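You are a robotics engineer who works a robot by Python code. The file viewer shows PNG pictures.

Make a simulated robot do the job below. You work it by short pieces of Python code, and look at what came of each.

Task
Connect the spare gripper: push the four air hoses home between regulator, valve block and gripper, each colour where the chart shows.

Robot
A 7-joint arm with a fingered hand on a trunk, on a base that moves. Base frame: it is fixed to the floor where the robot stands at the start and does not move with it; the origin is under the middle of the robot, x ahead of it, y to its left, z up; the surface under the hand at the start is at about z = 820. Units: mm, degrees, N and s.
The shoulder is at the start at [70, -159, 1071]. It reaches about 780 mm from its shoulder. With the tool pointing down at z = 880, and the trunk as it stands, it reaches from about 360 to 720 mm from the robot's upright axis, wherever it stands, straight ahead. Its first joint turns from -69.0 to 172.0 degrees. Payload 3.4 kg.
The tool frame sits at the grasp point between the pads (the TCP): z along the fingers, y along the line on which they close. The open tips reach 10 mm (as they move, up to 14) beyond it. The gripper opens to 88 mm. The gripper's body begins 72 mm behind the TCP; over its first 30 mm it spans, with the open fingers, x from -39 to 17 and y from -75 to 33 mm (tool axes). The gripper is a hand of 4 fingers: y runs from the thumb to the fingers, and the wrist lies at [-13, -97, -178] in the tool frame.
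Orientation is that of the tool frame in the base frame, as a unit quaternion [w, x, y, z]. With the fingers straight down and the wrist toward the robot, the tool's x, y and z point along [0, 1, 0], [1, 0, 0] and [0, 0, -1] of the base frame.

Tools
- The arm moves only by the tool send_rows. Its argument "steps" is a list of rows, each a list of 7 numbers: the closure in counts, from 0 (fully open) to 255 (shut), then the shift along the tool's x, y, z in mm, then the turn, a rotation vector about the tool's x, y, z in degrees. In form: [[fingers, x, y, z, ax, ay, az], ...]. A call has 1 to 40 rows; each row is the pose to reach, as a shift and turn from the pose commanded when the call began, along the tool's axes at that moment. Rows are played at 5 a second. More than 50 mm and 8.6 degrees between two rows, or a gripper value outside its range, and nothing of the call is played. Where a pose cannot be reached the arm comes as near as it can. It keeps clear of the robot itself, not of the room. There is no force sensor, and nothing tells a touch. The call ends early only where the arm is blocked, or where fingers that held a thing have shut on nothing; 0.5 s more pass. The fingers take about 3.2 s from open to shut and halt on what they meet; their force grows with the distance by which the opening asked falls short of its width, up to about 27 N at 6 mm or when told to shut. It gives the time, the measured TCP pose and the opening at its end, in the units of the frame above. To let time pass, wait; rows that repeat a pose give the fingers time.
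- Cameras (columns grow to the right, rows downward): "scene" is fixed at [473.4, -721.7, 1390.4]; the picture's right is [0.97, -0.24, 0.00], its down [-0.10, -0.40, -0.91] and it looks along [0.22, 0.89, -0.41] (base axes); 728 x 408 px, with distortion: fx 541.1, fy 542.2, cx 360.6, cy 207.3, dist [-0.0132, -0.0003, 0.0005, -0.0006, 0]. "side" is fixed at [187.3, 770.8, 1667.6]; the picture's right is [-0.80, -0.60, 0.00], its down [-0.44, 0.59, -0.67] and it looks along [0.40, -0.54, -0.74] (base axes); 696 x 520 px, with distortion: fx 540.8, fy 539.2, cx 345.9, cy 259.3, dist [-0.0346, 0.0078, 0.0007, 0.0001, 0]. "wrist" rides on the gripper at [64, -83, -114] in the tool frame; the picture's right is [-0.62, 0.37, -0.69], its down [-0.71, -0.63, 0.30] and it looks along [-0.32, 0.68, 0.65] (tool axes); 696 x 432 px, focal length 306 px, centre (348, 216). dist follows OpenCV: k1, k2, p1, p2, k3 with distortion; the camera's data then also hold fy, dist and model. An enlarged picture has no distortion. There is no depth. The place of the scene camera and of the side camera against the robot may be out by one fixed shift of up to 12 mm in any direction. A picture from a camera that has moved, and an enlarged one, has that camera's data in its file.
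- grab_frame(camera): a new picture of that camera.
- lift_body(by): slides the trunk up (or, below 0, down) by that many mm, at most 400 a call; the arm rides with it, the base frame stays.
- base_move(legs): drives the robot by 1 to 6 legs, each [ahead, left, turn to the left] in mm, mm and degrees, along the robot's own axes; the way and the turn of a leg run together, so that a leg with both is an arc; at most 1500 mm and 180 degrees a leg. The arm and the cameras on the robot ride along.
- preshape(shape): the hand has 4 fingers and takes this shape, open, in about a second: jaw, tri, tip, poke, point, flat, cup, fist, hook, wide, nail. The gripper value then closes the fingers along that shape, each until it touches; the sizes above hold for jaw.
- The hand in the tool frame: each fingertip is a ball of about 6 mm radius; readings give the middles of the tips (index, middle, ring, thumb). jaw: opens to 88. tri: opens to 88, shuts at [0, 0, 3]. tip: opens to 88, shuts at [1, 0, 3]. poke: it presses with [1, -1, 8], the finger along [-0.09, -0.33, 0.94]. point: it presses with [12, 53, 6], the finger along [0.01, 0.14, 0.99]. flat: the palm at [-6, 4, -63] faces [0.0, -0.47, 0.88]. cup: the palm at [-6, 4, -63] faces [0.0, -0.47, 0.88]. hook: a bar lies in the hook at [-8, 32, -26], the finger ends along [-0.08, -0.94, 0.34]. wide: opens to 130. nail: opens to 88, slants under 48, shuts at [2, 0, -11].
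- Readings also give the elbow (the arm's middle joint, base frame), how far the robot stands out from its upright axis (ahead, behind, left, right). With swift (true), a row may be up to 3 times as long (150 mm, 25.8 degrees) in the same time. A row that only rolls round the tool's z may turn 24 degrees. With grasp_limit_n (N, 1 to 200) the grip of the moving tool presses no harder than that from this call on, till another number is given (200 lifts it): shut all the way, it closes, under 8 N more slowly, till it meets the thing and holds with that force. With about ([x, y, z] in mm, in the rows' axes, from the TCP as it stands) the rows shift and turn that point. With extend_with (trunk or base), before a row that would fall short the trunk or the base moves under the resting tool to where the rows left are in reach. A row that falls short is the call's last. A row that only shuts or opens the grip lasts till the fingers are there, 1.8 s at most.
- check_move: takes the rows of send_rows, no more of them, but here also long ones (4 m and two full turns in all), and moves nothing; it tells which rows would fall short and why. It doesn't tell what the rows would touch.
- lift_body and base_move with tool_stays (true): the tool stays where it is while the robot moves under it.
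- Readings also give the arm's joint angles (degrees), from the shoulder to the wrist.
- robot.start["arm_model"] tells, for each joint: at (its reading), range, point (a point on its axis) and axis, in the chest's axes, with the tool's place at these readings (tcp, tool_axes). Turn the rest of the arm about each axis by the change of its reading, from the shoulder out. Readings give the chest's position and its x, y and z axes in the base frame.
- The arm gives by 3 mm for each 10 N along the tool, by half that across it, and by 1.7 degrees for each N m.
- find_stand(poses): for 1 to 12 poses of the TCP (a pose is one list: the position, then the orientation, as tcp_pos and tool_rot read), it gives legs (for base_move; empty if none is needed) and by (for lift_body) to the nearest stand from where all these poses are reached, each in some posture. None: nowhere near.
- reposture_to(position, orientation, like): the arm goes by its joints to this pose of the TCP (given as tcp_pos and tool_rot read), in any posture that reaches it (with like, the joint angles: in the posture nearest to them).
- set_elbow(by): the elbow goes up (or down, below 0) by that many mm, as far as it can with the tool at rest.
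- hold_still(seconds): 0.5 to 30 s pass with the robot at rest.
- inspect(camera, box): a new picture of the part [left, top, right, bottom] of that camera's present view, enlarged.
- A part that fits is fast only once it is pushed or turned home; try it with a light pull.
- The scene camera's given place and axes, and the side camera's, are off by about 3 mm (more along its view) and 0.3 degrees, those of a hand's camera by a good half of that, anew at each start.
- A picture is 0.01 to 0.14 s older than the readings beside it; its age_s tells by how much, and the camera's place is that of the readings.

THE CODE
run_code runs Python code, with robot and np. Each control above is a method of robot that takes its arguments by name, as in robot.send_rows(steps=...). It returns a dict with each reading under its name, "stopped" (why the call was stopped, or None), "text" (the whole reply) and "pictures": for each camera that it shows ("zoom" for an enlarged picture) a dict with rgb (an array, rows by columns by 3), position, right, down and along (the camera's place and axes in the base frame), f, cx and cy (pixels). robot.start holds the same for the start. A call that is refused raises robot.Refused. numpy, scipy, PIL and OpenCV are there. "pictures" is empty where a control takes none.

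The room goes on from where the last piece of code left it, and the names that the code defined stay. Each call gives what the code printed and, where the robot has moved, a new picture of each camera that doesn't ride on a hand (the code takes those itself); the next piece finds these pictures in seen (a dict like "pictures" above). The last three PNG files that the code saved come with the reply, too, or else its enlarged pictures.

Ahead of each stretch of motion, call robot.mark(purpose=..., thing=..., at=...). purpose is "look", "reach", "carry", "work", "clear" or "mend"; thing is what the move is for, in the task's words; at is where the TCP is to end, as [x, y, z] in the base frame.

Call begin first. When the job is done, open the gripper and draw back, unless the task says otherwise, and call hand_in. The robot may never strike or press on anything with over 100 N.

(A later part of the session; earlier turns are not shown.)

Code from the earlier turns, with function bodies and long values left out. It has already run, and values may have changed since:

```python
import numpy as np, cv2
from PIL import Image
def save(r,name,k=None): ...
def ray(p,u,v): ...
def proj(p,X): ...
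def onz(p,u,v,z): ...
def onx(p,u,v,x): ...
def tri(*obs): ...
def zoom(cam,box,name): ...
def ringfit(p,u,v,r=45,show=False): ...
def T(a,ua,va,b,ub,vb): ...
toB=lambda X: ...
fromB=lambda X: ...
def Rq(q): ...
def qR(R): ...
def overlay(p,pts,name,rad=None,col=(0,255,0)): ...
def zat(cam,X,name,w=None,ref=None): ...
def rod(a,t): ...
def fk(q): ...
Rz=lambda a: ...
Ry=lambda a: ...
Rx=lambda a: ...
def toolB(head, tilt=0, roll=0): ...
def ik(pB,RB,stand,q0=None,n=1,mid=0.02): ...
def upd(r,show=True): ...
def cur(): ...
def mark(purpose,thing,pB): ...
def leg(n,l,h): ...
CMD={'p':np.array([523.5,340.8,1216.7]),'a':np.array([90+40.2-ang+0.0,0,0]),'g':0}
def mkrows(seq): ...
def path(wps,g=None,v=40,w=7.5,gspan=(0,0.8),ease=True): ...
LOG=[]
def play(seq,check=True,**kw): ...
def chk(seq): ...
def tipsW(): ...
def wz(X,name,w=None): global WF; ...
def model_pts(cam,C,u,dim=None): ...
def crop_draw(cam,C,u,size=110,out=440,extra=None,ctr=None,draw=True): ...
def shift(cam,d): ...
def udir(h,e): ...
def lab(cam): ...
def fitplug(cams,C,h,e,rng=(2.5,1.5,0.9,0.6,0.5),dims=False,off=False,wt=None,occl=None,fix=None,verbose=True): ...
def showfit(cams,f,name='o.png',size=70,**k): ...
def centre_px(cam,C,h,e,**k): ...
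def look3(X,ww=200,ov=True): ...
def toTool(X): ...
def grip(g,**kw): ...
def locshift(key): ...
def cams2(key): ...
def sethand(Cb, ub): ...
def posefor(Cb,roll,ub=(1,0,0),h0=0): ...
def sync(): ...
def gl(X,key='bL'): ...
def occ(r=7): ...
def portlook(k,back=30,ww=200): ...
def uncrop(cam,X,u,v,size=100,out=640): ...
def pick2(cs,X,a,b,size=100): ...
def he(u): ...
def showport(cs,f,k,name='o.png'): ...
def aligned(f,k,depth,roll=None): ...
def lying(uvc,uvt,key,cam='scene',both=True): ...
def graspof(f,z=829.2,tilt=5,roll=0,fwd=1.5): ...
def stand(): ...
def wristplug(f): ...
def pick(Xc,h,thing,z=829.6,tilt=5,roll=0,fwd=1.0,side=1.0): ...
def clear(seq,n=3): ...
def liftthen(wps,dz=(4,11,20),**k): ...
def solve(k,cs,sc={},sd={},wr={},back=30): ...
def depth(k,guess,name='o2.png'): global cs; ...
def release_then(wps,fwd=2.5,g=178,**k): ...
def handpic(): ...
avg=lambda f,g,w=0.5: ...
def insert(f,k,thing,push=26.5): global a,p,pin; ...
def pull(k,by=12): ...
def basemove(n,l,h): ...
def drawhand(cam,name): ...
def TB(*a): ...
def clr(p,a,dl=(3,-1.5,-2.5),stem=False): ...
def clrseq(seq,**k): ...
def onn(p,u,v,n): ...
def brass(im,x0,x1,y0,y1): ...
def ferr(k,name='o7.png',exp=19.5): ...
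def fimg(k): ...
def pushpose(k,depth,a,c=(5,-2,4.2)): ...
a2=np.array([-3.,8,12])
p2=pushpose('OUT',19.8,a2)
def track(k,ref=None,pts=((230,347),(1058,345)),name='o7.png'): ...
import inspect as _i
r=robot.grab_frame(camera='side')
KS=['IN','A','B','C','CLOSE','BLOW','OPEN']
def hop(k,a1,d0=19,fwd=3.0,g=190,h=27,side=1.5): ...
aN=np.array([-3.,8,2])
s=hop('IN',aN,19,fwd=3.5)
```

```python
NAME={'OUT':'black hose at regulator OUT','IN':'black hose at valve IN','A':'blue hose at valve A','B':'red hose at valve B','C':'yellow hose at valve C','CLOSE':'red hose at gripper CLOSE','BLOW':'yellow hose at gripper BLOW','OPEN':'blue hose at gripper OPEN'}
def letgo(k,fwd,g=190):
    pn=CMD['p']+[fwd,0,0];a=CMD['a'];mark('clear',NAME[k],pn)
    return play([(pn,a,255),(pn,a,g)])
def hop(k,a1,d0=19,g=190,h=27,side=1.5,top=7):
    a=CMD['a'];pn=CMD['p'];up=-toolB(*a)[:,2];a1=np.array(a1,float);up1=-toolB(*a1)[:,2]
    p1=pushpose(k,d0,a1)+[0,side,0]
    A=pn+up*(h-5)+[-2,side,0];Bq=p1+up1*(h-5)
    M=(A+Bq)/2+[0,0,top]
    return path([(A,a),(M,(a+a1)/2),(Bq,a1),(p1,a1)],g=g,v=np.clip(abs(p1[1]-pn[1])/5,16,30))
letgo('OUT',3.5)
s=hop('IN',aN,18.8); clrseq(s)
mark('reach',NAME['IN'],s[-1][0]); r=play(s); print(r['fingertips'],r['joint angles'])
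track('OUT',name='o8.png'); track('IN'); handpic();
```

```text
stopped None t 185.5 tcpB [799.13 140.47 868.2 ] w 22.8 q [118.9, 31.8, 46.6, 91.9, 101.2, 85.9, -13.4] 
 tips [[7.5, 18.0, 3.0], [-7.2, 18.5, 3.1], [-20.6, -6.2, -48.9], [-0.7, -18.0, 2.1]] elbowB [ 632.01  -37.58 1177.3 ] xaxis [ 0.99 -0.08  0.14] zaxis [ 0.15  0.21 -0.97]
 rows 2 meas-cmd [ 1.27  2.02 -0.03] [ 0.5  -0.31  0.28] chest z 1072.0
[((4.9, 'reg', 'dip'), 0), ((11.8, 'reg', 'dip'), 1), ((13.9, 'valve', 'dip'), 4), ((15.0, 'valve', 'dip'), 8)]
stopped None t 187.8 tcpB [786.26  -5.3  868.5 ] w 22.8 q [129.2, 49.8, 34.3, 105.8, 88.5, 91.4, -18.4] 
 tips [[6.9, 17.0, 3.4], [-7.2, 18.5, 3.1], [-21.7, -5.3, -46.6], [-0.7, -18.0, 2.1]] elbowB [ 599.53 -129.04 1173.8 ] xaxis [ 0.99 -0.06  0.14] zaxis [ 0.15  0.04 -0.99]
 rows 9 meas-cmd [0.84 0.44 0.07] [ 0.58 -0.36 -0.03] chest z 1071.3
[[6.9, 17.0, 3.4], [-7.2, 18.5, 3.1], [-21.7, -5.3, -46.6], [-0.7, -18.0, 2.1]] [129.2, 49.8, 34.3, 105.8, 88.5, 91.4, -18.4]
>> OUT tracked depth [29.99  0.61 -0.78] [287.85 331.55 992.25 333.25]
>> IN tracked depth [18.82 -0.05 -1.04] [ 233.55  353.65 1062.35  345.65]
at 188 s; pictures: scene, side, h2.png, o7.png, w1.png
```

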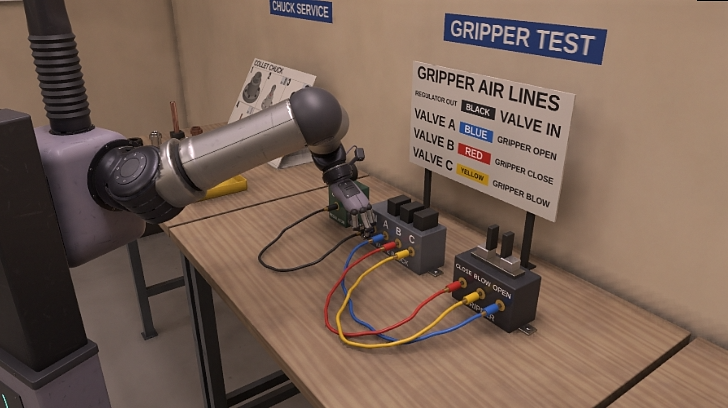

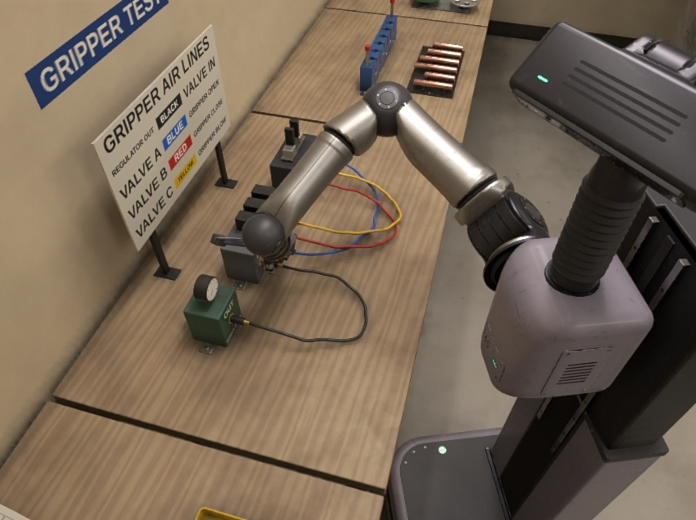

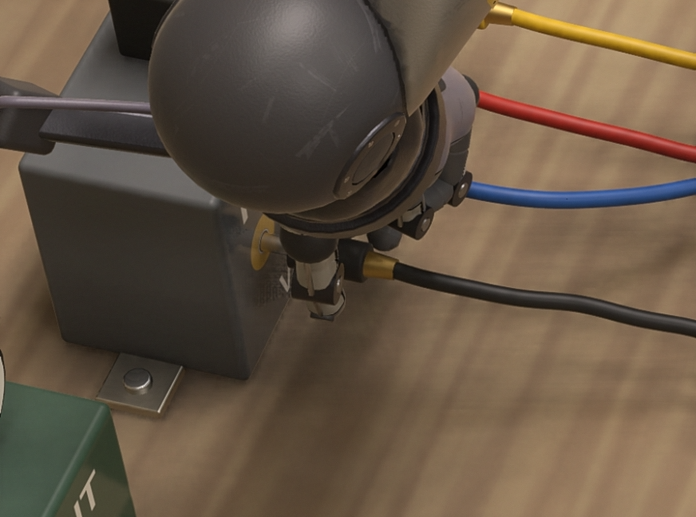

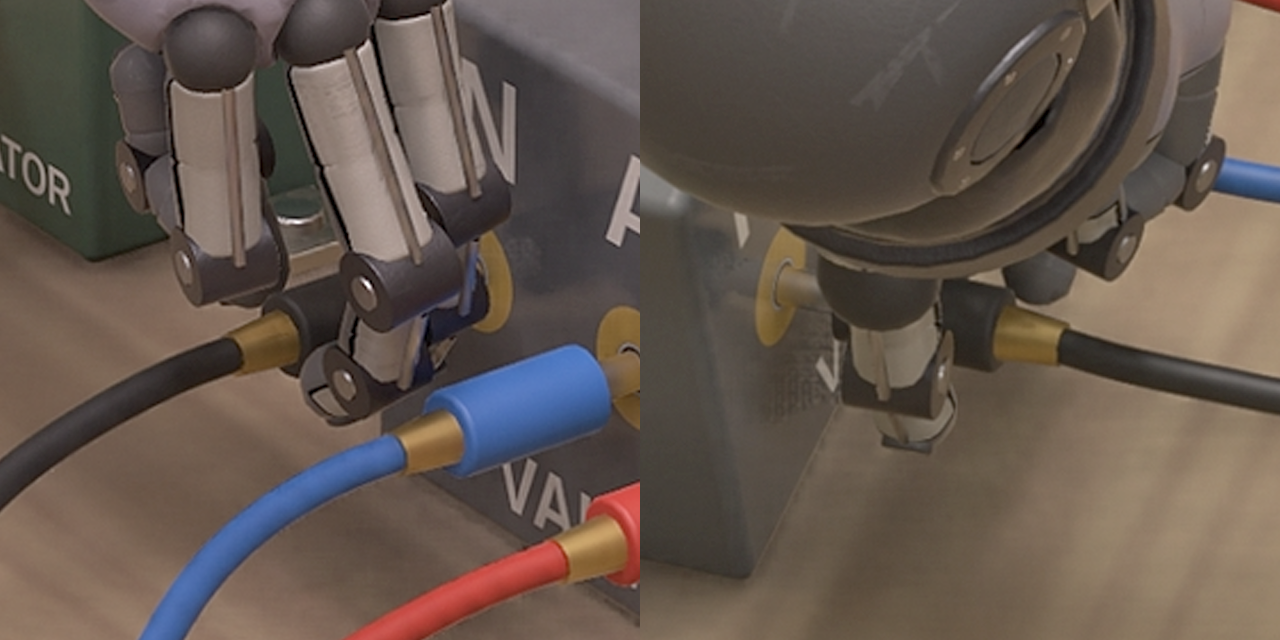

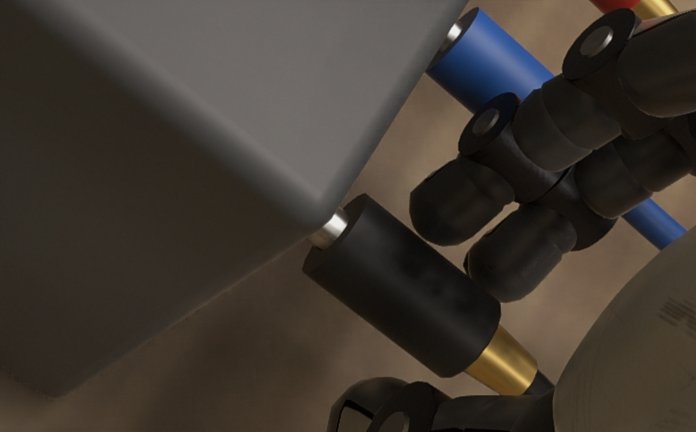

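```python
def press(k,ds=(3,6.5,10,13,15.5,17.5,19.5,21),adj=(0,-1.5,-0.7),N=22):
    global p2,a2
    p2=CMD['p']+adj;a2=CMD['a']
    mark('reach',NAME[k],p2)
    play([(p2,a2,215),(p2,a2,255)],grasp_limit_n=N)
    mark('work',NAME[k],p2+[12,0,0])
    return play([(p2+[d,0,0],a2,255) for d in ds])
r=press('IN'); track('IN'); handpic();
```

```text
stopped None t 189.6 tcpB [785.02  -4.92 868.4 ] w 9.0 q [129.4, 50.2, 34.1, 105.9, 88.3, 91.4, -18.5] 
 tips [[6.7, 10.5, 2.8], [-9.2, 10.2, 3.1], [-20.7, -5.8, -52.1], [-0.2, -9.3, 1.7]] elbowB [ 597.52 -129.22 1175.1 ] xaxis [ 0.99 -0.06  0.14] zaxis [ 0.15  0.04 -0.99]
 rows 2 meas-cmd [-0.4   2.32  0.67] [ 0.71 -0.27  0.1 ] chest z 1071.3
stopped None t 191.6 tcpB [799.51  -6.88 867.8 ] w 7.4 q [127.5, 48.4, 34.7, 101.1, 89.3, 90.6, -21.4] 
 tips [[6.4, 9.4, 3.0], [-5.2, 10.0, 3.0], [-21.4, -3.8, -54.9], [-1.6, -10.2, 1.4]] elbowB [ 603.86 -122.15 1172.4 ] xaxis [ 0.99 -0.06  0.14] zaxis [ 0.14  0.04 -0.99]
 rows 8 meas-cmd [-6.91  0.36  0.07] [ 0.57  0.01 -0.38] chest z 1071.5
t: 191.6
tcp_pos: [746.1, 287.4, 867.8]
tool_rot: [-0.033, 0.985, 0.156, 0.065]
grip_width: 7.4
shape: tri
fingertips: [[6.4, 9.4, 3.0], [-5.2, 10.0, 3.0], [-21.4, -3.8, -54.9], [-1.6, -10.2, 1.4]]
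joint angles: [127.5, 48.4, 34.7, 101.1, 89.3, 90.6, -21.4]
elbow: [606.5, 108.3, 1172.4]
joints allow a turn about the tool's z of: [220.0, -90.0]
trunk travel left (down, up): [-694.0, 146.0]
robot x, y, heading: [191.4, 201.1, 43.5]
stands out: [569.0, 252.0, 258.0, 435.0]
chest position: [185.5, 201.6, 1071.5]
chest axes: [[0.7279, 0.6857, 0.0022], [-0.6857, 0.7279, 0.0003], [-0.0013, -0.0017, 1.0]]
>> IN tracked depth [30.03 -0.56 -0.67] [294.35 333.65 995.55 327.65]
at 192 s; pictures: scene, side, h2.png, o7.png, w1.png
```

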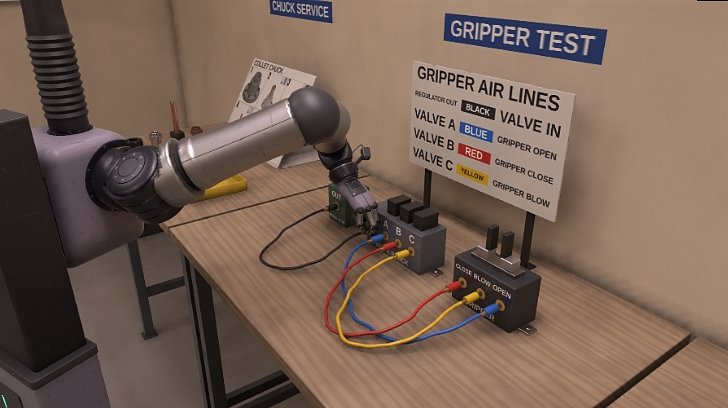

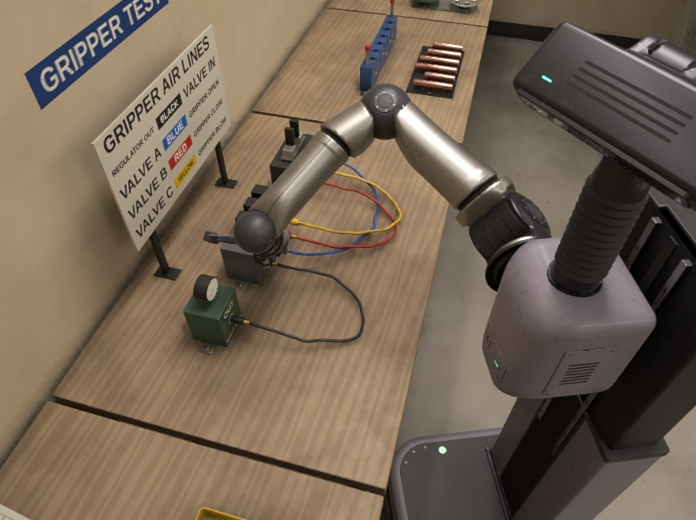

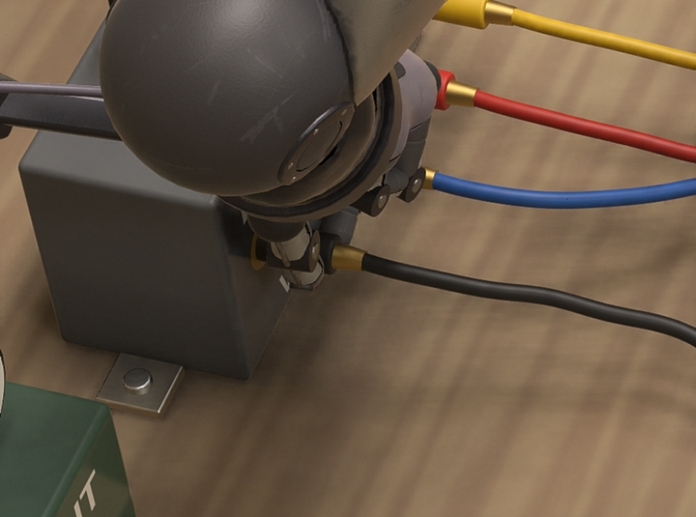

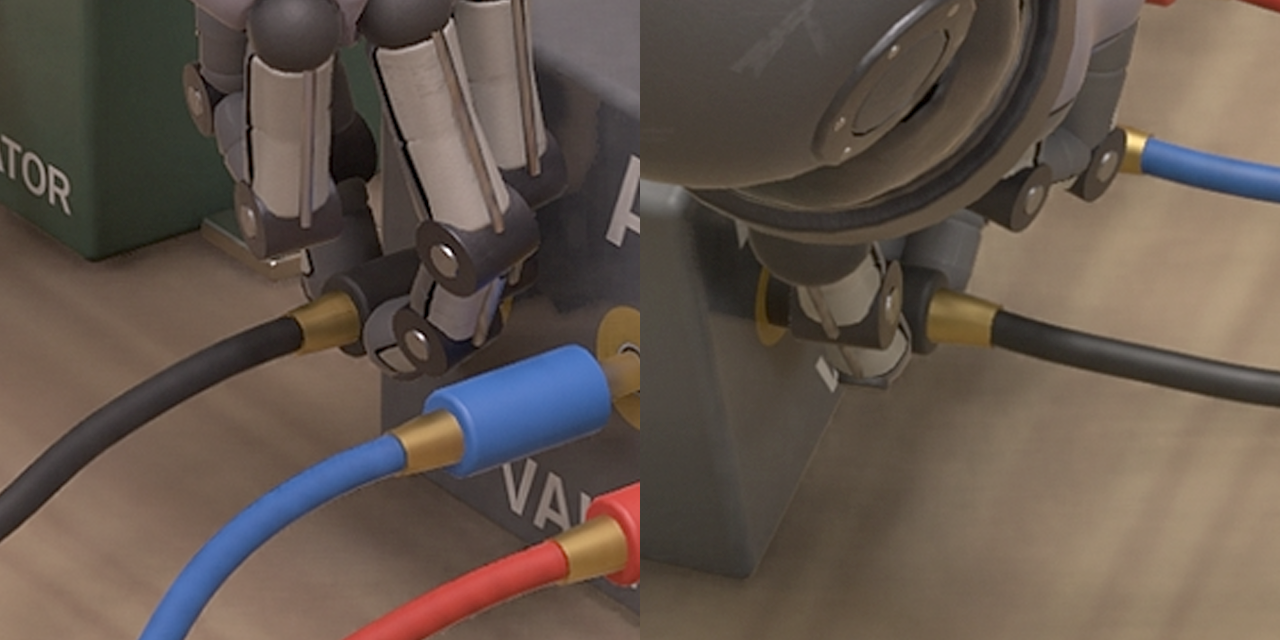

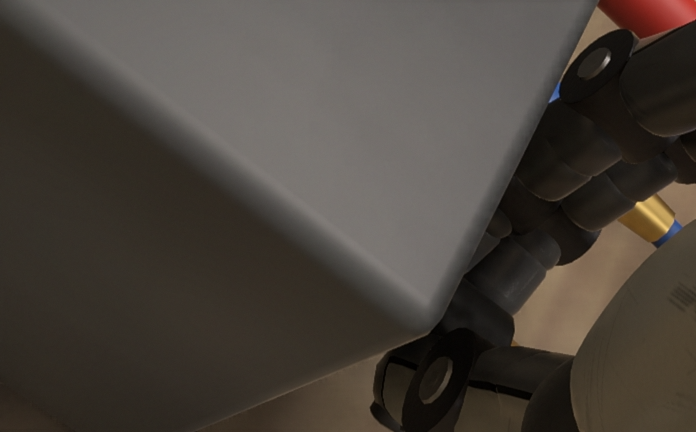

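```python
def pull(k,ds=(18,14,11,8.8)):
    mark('work',NAME[k],p2+[ds[-1],0,0])
    return play([(p2+[d,0,0],a2,255) for d in ds],grasp_limit_n=10)
r=pull('IN'); track('IN');
```

```text
stopped None t 193.0 tcpB [794.99  -5.53 866.9 ] w 8.3 q [128.6, 49.2, 34.3, 103.6, 88.6, 90.8, -19.8] 
 tips [[6.8, 10.9, 3.9], [-8.2, 10.1, 3.4], [-21.4, -3.8, -54.9], [2.6, -9.8, 1.6]] elbowB [ 603.71 -130.16 1174.3 ] xaxis [ 0.99 -0.06  0.14] zaxis [ 0.15  0.04 -0.99]
 rows 4 meas-cmd [ 0.77  1.72 -0.83] [ 0.57 -0.36  0.09] chest z 1070.9
>> IN tracked depth [29.8   0.71 -0.86] [287.65 332.65 993.55 333.95]
at 193 s; pictures: scene, side, h1.png, h2.png, o7.png
```

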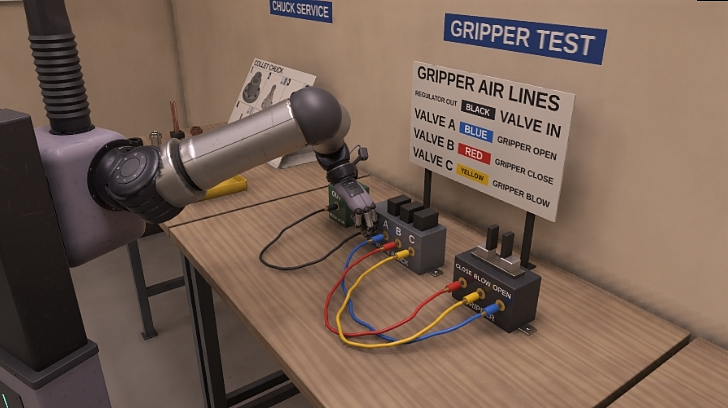

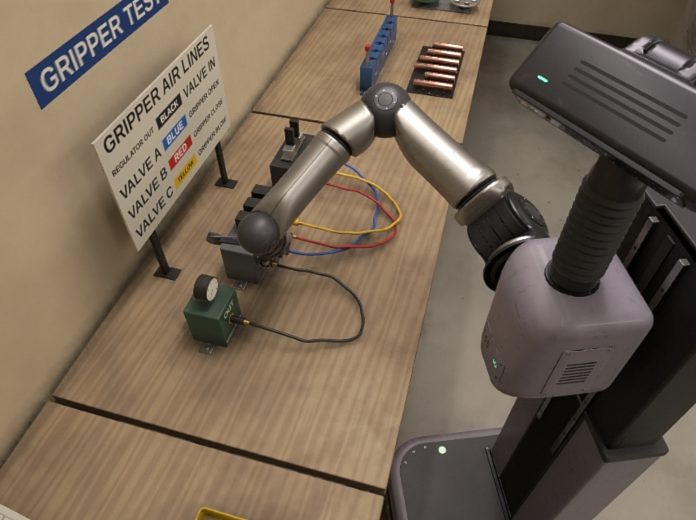

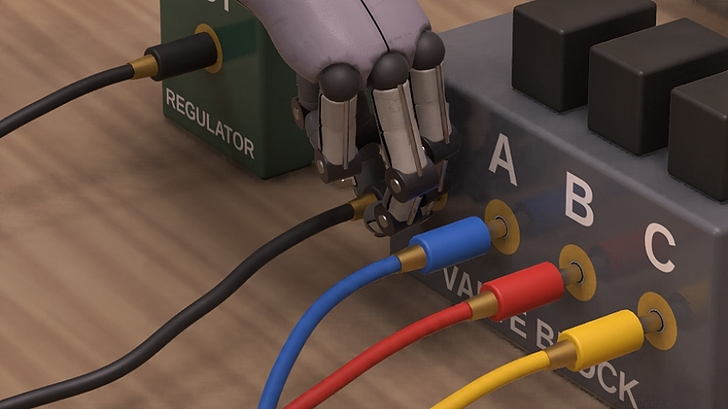

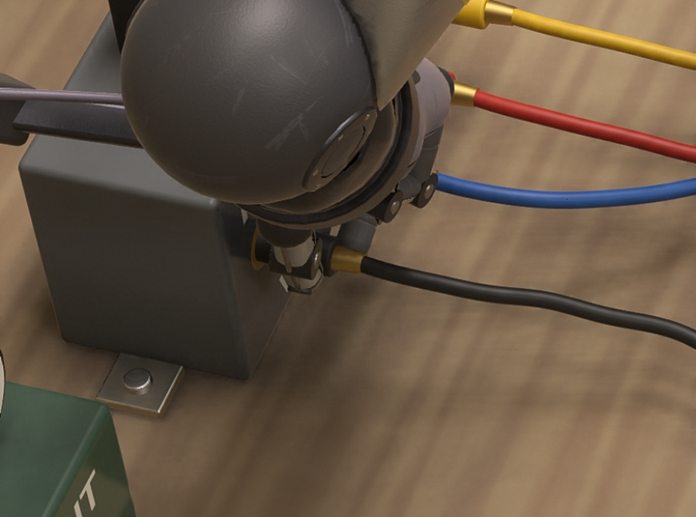

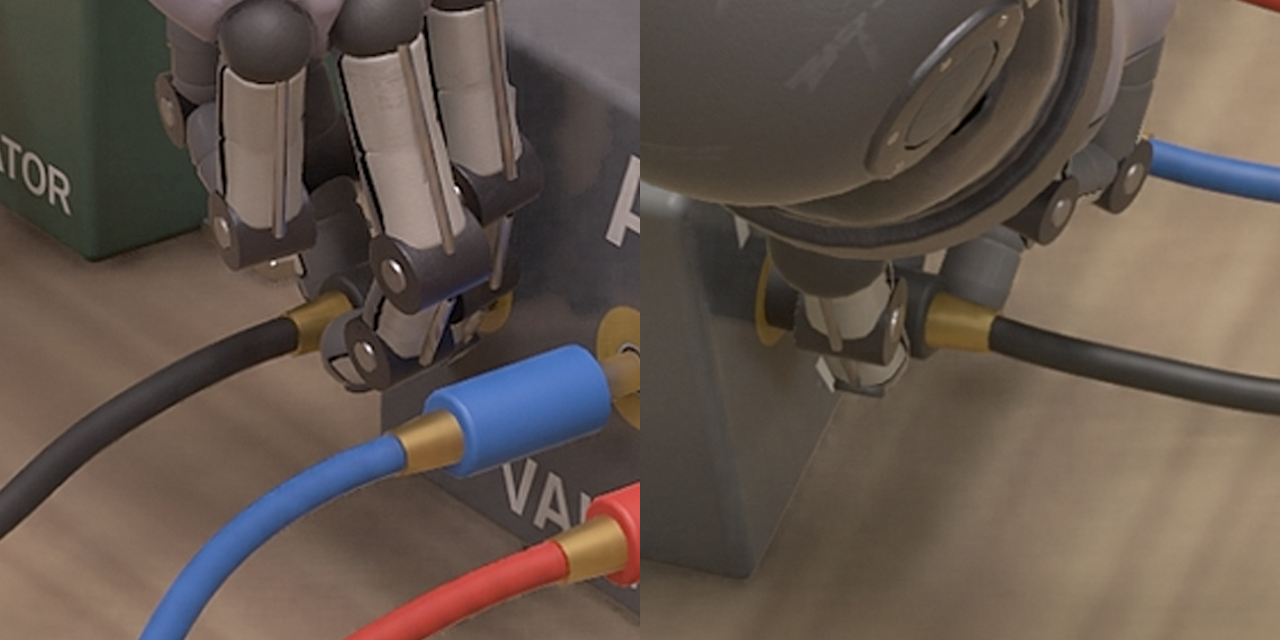

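```python
r=pull('IN',(7.6,6.5)); track('IN');
```

```text
stopped None t 193.7 tcpB [793.15  -5.55 868.3 ] w 8.3 q [128.7, 49.3, 34.3, 104.0, 88.5, 90.9, -19.5] 
 tips [[7.7, 10.6, 3.5], [-7.2, 9.1, 3.0], [-21.4, -3.8, -54.9], [2.6, -9.8, 1.6]] elbowB [ 599.42 -129.32 1171.6 ] xaxis [ 0.99 -0.06  0.15] zaxis [ 0.15  0.04 -0.99]
 rows 2 meas-cmd [1.23 1.69 0.57] [ 0.55 -0.47  0.08] chest z 1070.9
>> IN tracked depth [29.85  0.72 -0.9 ] [288.25 332.55 993.65 334.45]
at 194 s; pictures: scene, side, h1.png, h2.png, o7.png
```

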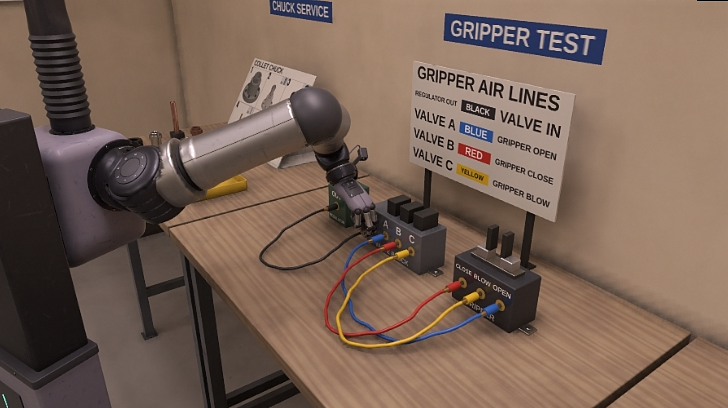

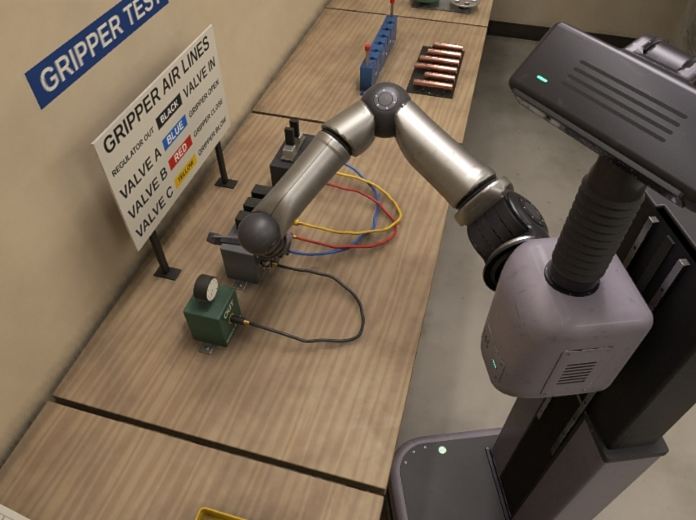

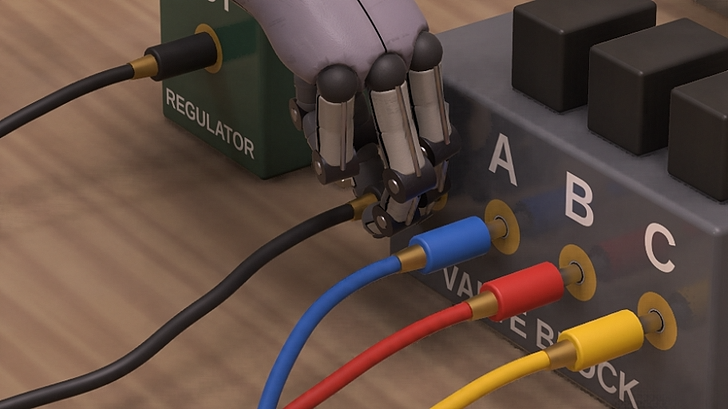

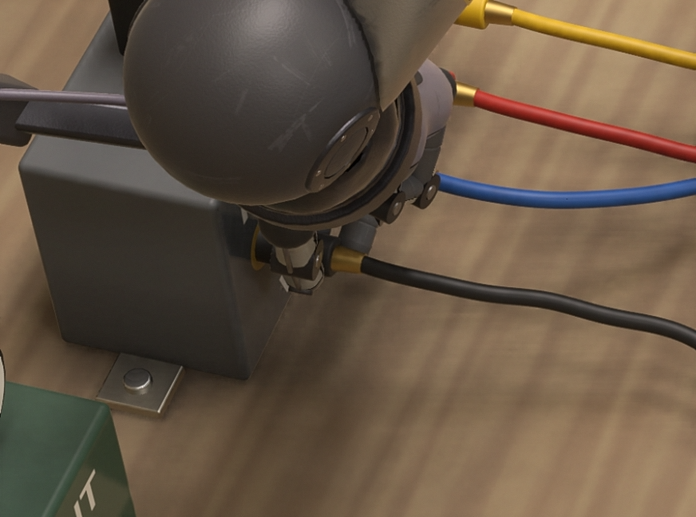

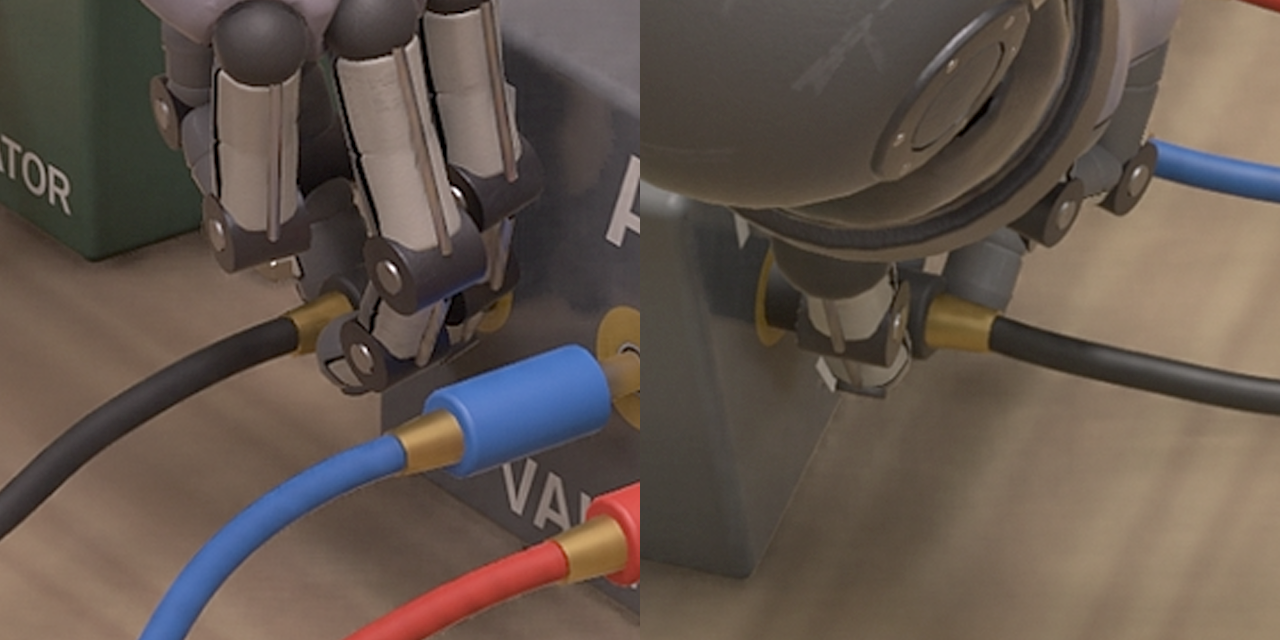

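```python
print(track('A',name='o8.png'))
letgo('IN',0.5)
DL=np.array([4.0,-0.3,-2.3]); aN=np.array([-4.,9.5,1])
s=hop('A',aN,19,side=0.8); clrseq(s)
for x in s: print(x[0])
mark('reach',NAME['A'],s[-1][0]); r=play(s)
track('OUT',name='o8.png'); track('IN',name='o9.png'); track('A'); handpic();
Image.open('o8.png').save('o8.png');Image.open('o7.png').save('o7.png')
```

```text
>> A tracked depth [28.03  1.7   1.14] [238.35 350.05 967.65 299.65]
[28.03  1.7   1.14]
stopped None t 195.0 tcpB [791.3   -6.97 866.1 ] w 21.8 q [128.6, 49.3, 34.3, 104.2, 88.6, 90.9, -19.4] 
 tips [[7.8, 17.2, 3.6], [-6.7, 16.9, 3.1], [-21.2, -6.4, -48.9], [0.5, -18.2, 1.6]] elbowB [ 599.42 -129.32 1171.6 ] xaxis [ 0.99 -0.06  0.14] zaxis [ 0.14  0.04 -0.99]
 rows 2 meas-cmd [-1.12  0.27 -1.63] [ 0.62 -0.14  0.09] chest z 1070.9
[((9.2, 'valve', 'dip'), 0), ((11.6, 'valve', 'dip'), 1), ((14.5, 'valve', 'dip'), 2), ((15.6, 'valve', 'dip'), 7)]
[791.24  -7.15 873.17]
[788.8   -7.05 884.01]
[786.03 -13.41 893.94]
[784.73 -26.96 896.54]
[782.96 -40.48 894.12]
[782.55 -47.25 884.25]
[784.51 -47.19 873.31]
[785.73 -47.13 867.88]
stopped None t 197.1 tcpB [786.08 -46.31 867.2 ] w 22.4 q [133.7, 55.9, 29.2, 108.3, 83.3, 91.8, -19.9] 
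 tips [[6.9, 17.7, 2.4], [-6.7, 16.9, 3.1], [-20.6, -5.8, -46.3], [0.5, -18.2, 1.6]] elbowB [ 584.42 -158.02 1169.2 ] xaxis [ 0.98 -0.07  0.17] zaxis [ 0.17  0.02 -0.99]
 rows 8 meas-cmd [ 0.36  0.83 -0.68] [ 0.62 -0.2   0.12] chest z 1070.9
>> OUT tracked depth [30.    0.52 -0.71] [288.25 331.35 992.35 332.55]
>> IN tracked depth [27.78  1.47 -1.48] [262.25 346.65 993.65 332.45]
>> A tracked depth [19.44  0.14 -0.58] [ 237.65  349.95 1058.55  343.75]
at 197 s; pictures: scene, side, w1.png, o8.png, o7.png
```

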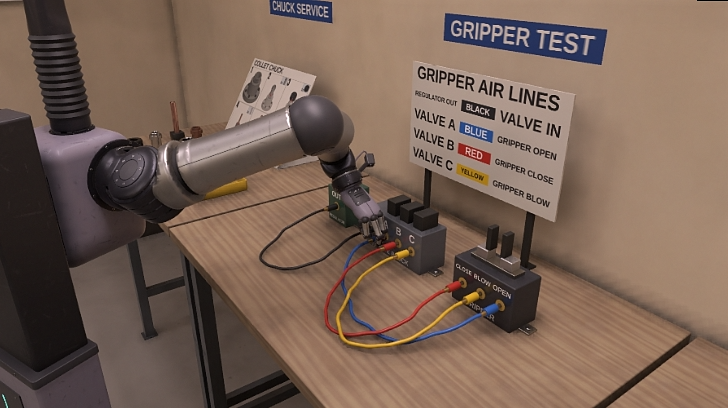

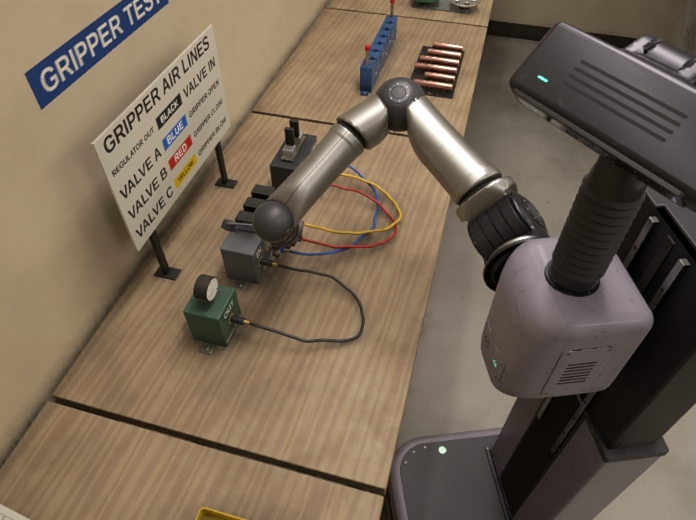

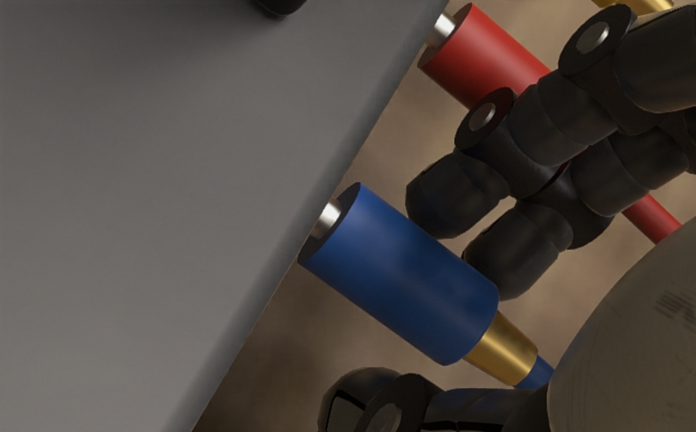

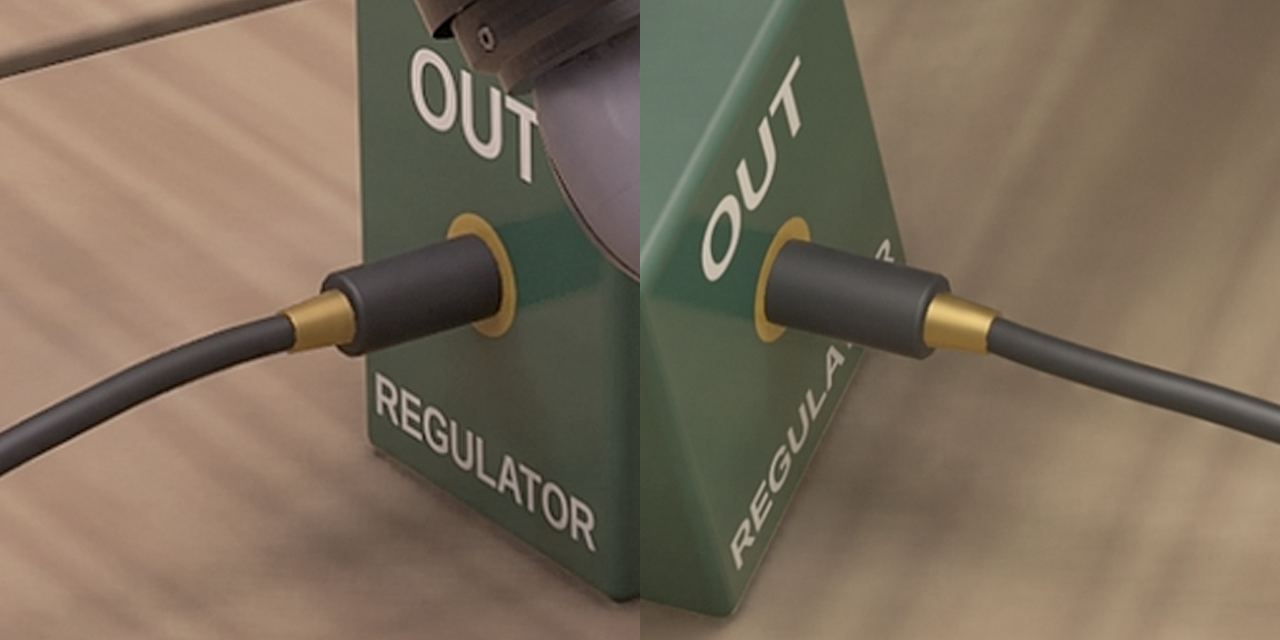

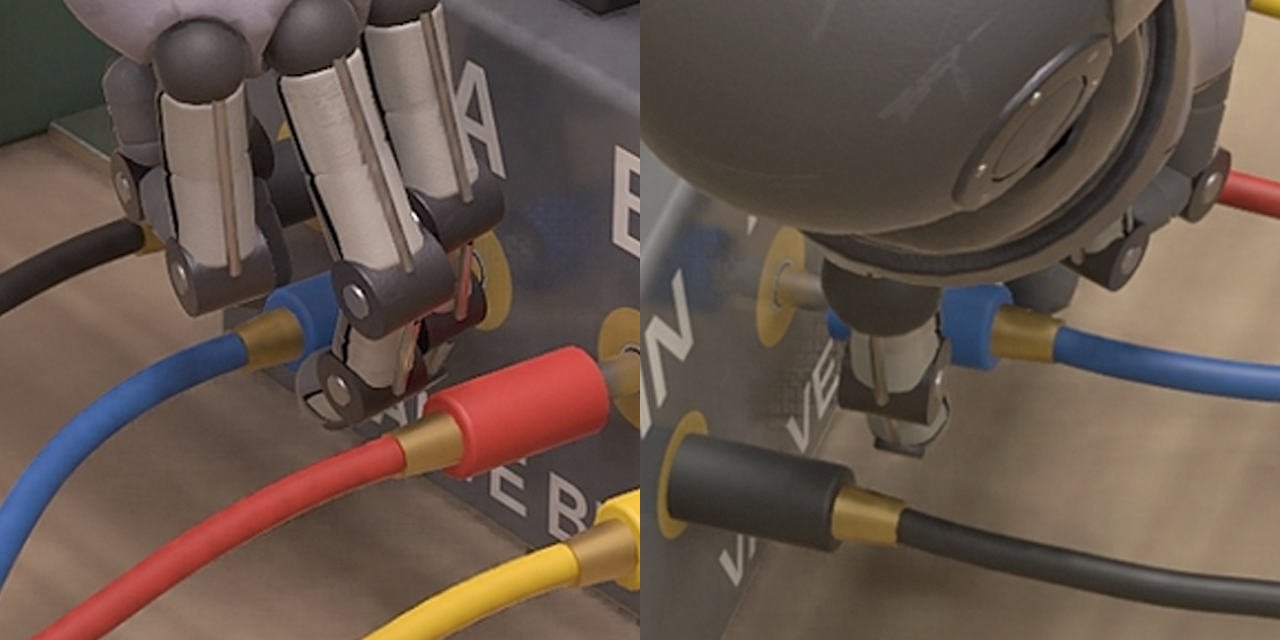

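```python
r=press('A',adj=(0.2,-0.7,0)); track('A'); handpic();
```

```text
stopped None t 199.1 tcpB [786.47 -46.14 867.3 ] w 12.2 q [133.7, 56.0, 29.2, 108.2, 83.2, 91.8, -20.1] 
 tips [[5.5, 11.8, 3.3], [-8.9, 9.7, 2.1], [-20.8, -4.6, -55.4], [0.5, -9.5, 0.8]] elbowB [ 584.42 -158.02 1169.2 ] xaxis [ 0.98 -0.07  0.17] zaxis [ 0.17  0.02 -0.99]
 rows 2 meas-cmd [ 0.54  1.7  -0.58] [ 0.61 -0.2   0.23] chest z 1070.9
stopped None t 201.2 tcpB [799.8  -48.07 867.4 ] w 11.3 q [131.4, 54.0, 30.0, 103.4, 84.5, 90.6, -22.8] 
 tips [[5.2, 11.1, 2.3], [-9.8, 10.5, 1.4], [-21.0, -3.4, -54.5], [-1.1, -9.1, 0.6]] elbowB [ 589.35 -146.63 1169.8 ] xaxis [ 0.98 -0.07  0.16] zaxis [ 0.16  0.01 -0.99]
 rows 8 meas-cmd [-7.13 -0.23 -0.48] [ 0.41  0.32 -0.12] chest z 1071.1
t: 201.2
tcp_pos: [761.5, 249.2, 867.4]
tool_rot: [-0.024, 0.985, 0.15, 0.077]
grip_width: 11.3
shape: tri
fingertips: [[5.2, 11.1, 2.3], [-9.8, 10.5, 1.4], [-21.0, -3.4, -54.5], [-1.1, -9.1, 0.6]]
joint angles: [131.4, 54.0, 30.0, 103.4, 84.5, 90.6, -22.8]
elbow: [602.0, 80.2, 1169.8]
joints allow a turn about the tool's z of: [220.0, -70.0]
trunk travel left (down, up): [-694.0, 146.0]
robot x, y, heading: [191.3, 201.1, 43.5]
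stands out: [552.0, 252.0, 258.0, 453.0]
chest position: [184.5, 201.3, 1071.1]
chest axes: [[0.7279, 0.6857, 0.0027], [-0.6857, 0.7279, -0.0001], [-0.0021, -0.0018, 1.0]]
>> A tracked depth [29.82 -0.71 -0.34] [294.85 332.35 997.55 326.35]
at 201 s; pictures: scene, side, h2.png, o7.png, w1.png
```

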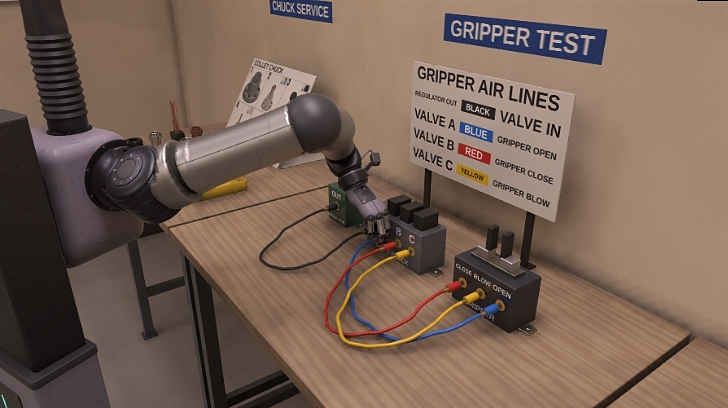

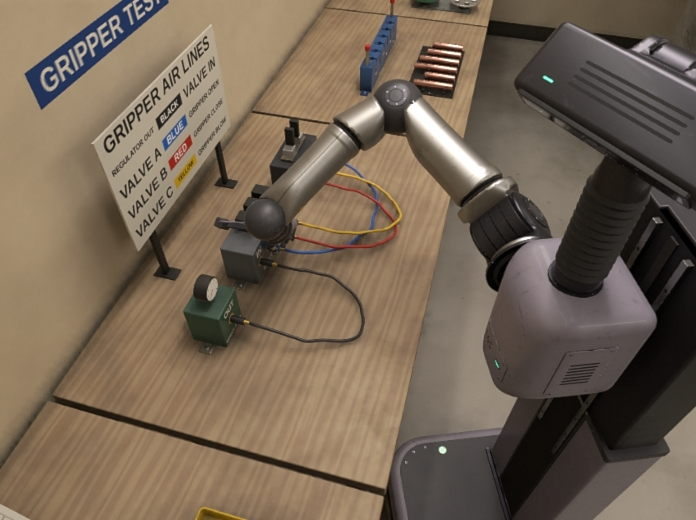

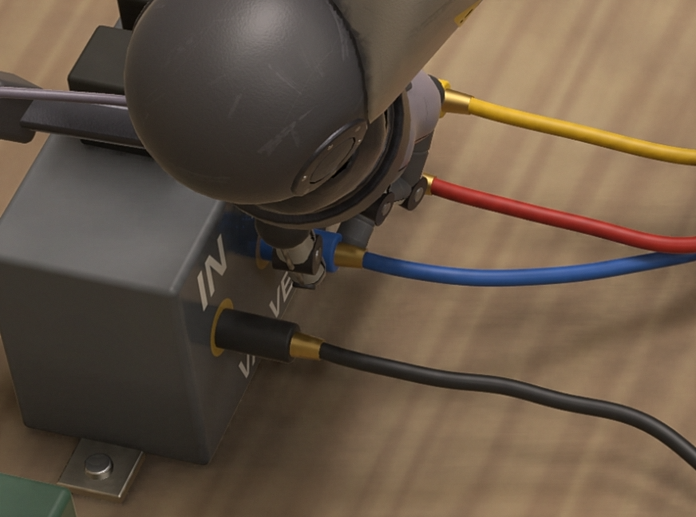

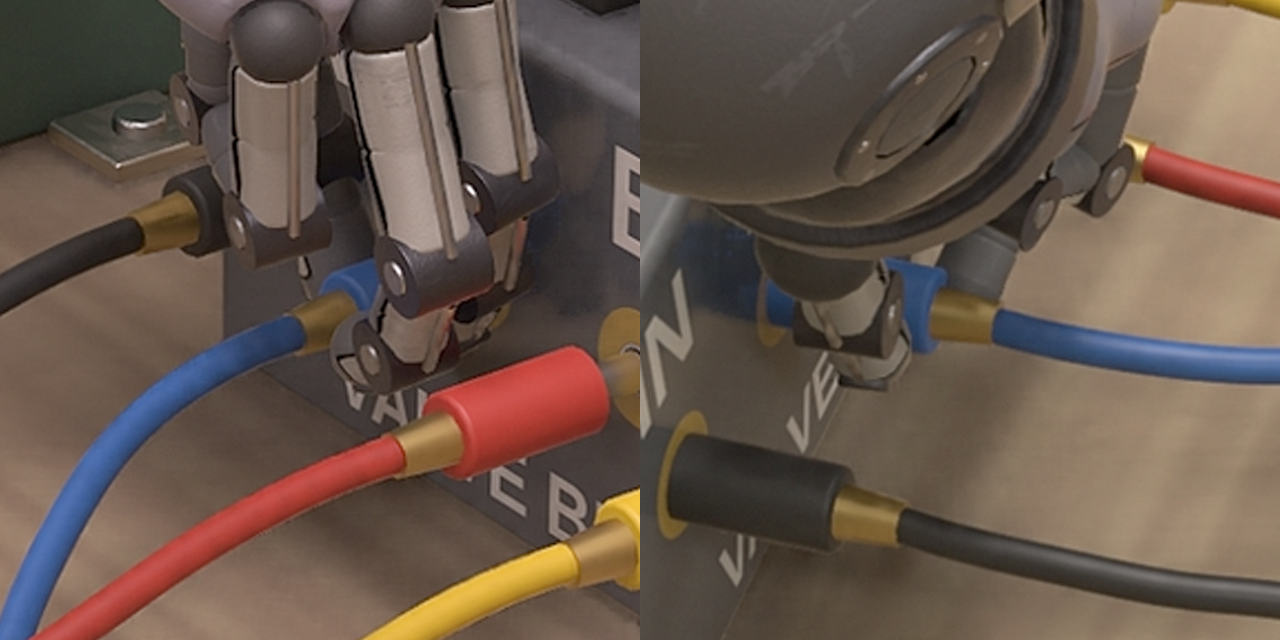

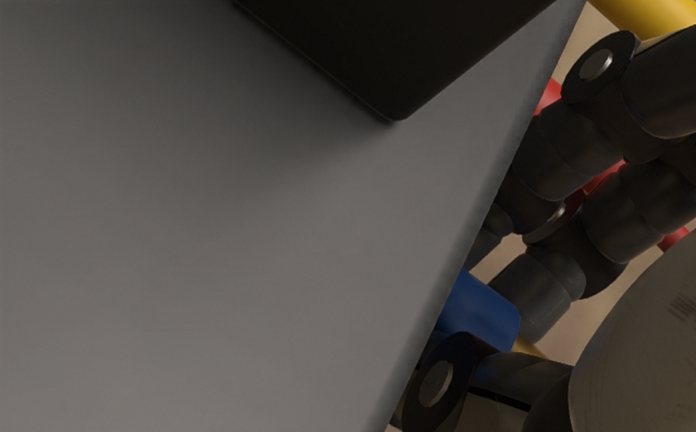

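```python
def pull(k,ds=(18,14,10.5,7.5),N=16):
    mark('work',NAME[k],p2+[ds[-1],0,0])
    return play([(p2+[d,0,0],a2,255) for d in ds],grasp_limit_n=N)
r=pull('A',(22.3,20,16,12,9.5,8),N=22); track('A');
```

```text
stopped None t 202.8 tcpB [794.94 -47.01 866.2 ] w 10.7 q [132.8, 55.0, 29.4, 105.9, 83.6, 91.0, -21.2] 
 tips [[7.7, 10.6, 3.1], [-8.6, 10.2, 2.7], [-21.0, -3.4, -54.5], [-0.3, -8.6, 0.6]] elbowB [ 586.1  -155.13 1170.3 ] xaxis [ 0.98 -0.07  0.17] zaxis [ 0.17  0.01 -0.99]
 rows 6 meas-cmd [ 1.02  0.82 -1.68] [ 0.48 -0.29  0.24] chest z 1070.8
>> A tracked depth [29.78  0.05 -0.68] [291.65 332.55 996.25 331.25]
at 203 s; pictures: scene, side, h1.png, h2.png, o7.png
```

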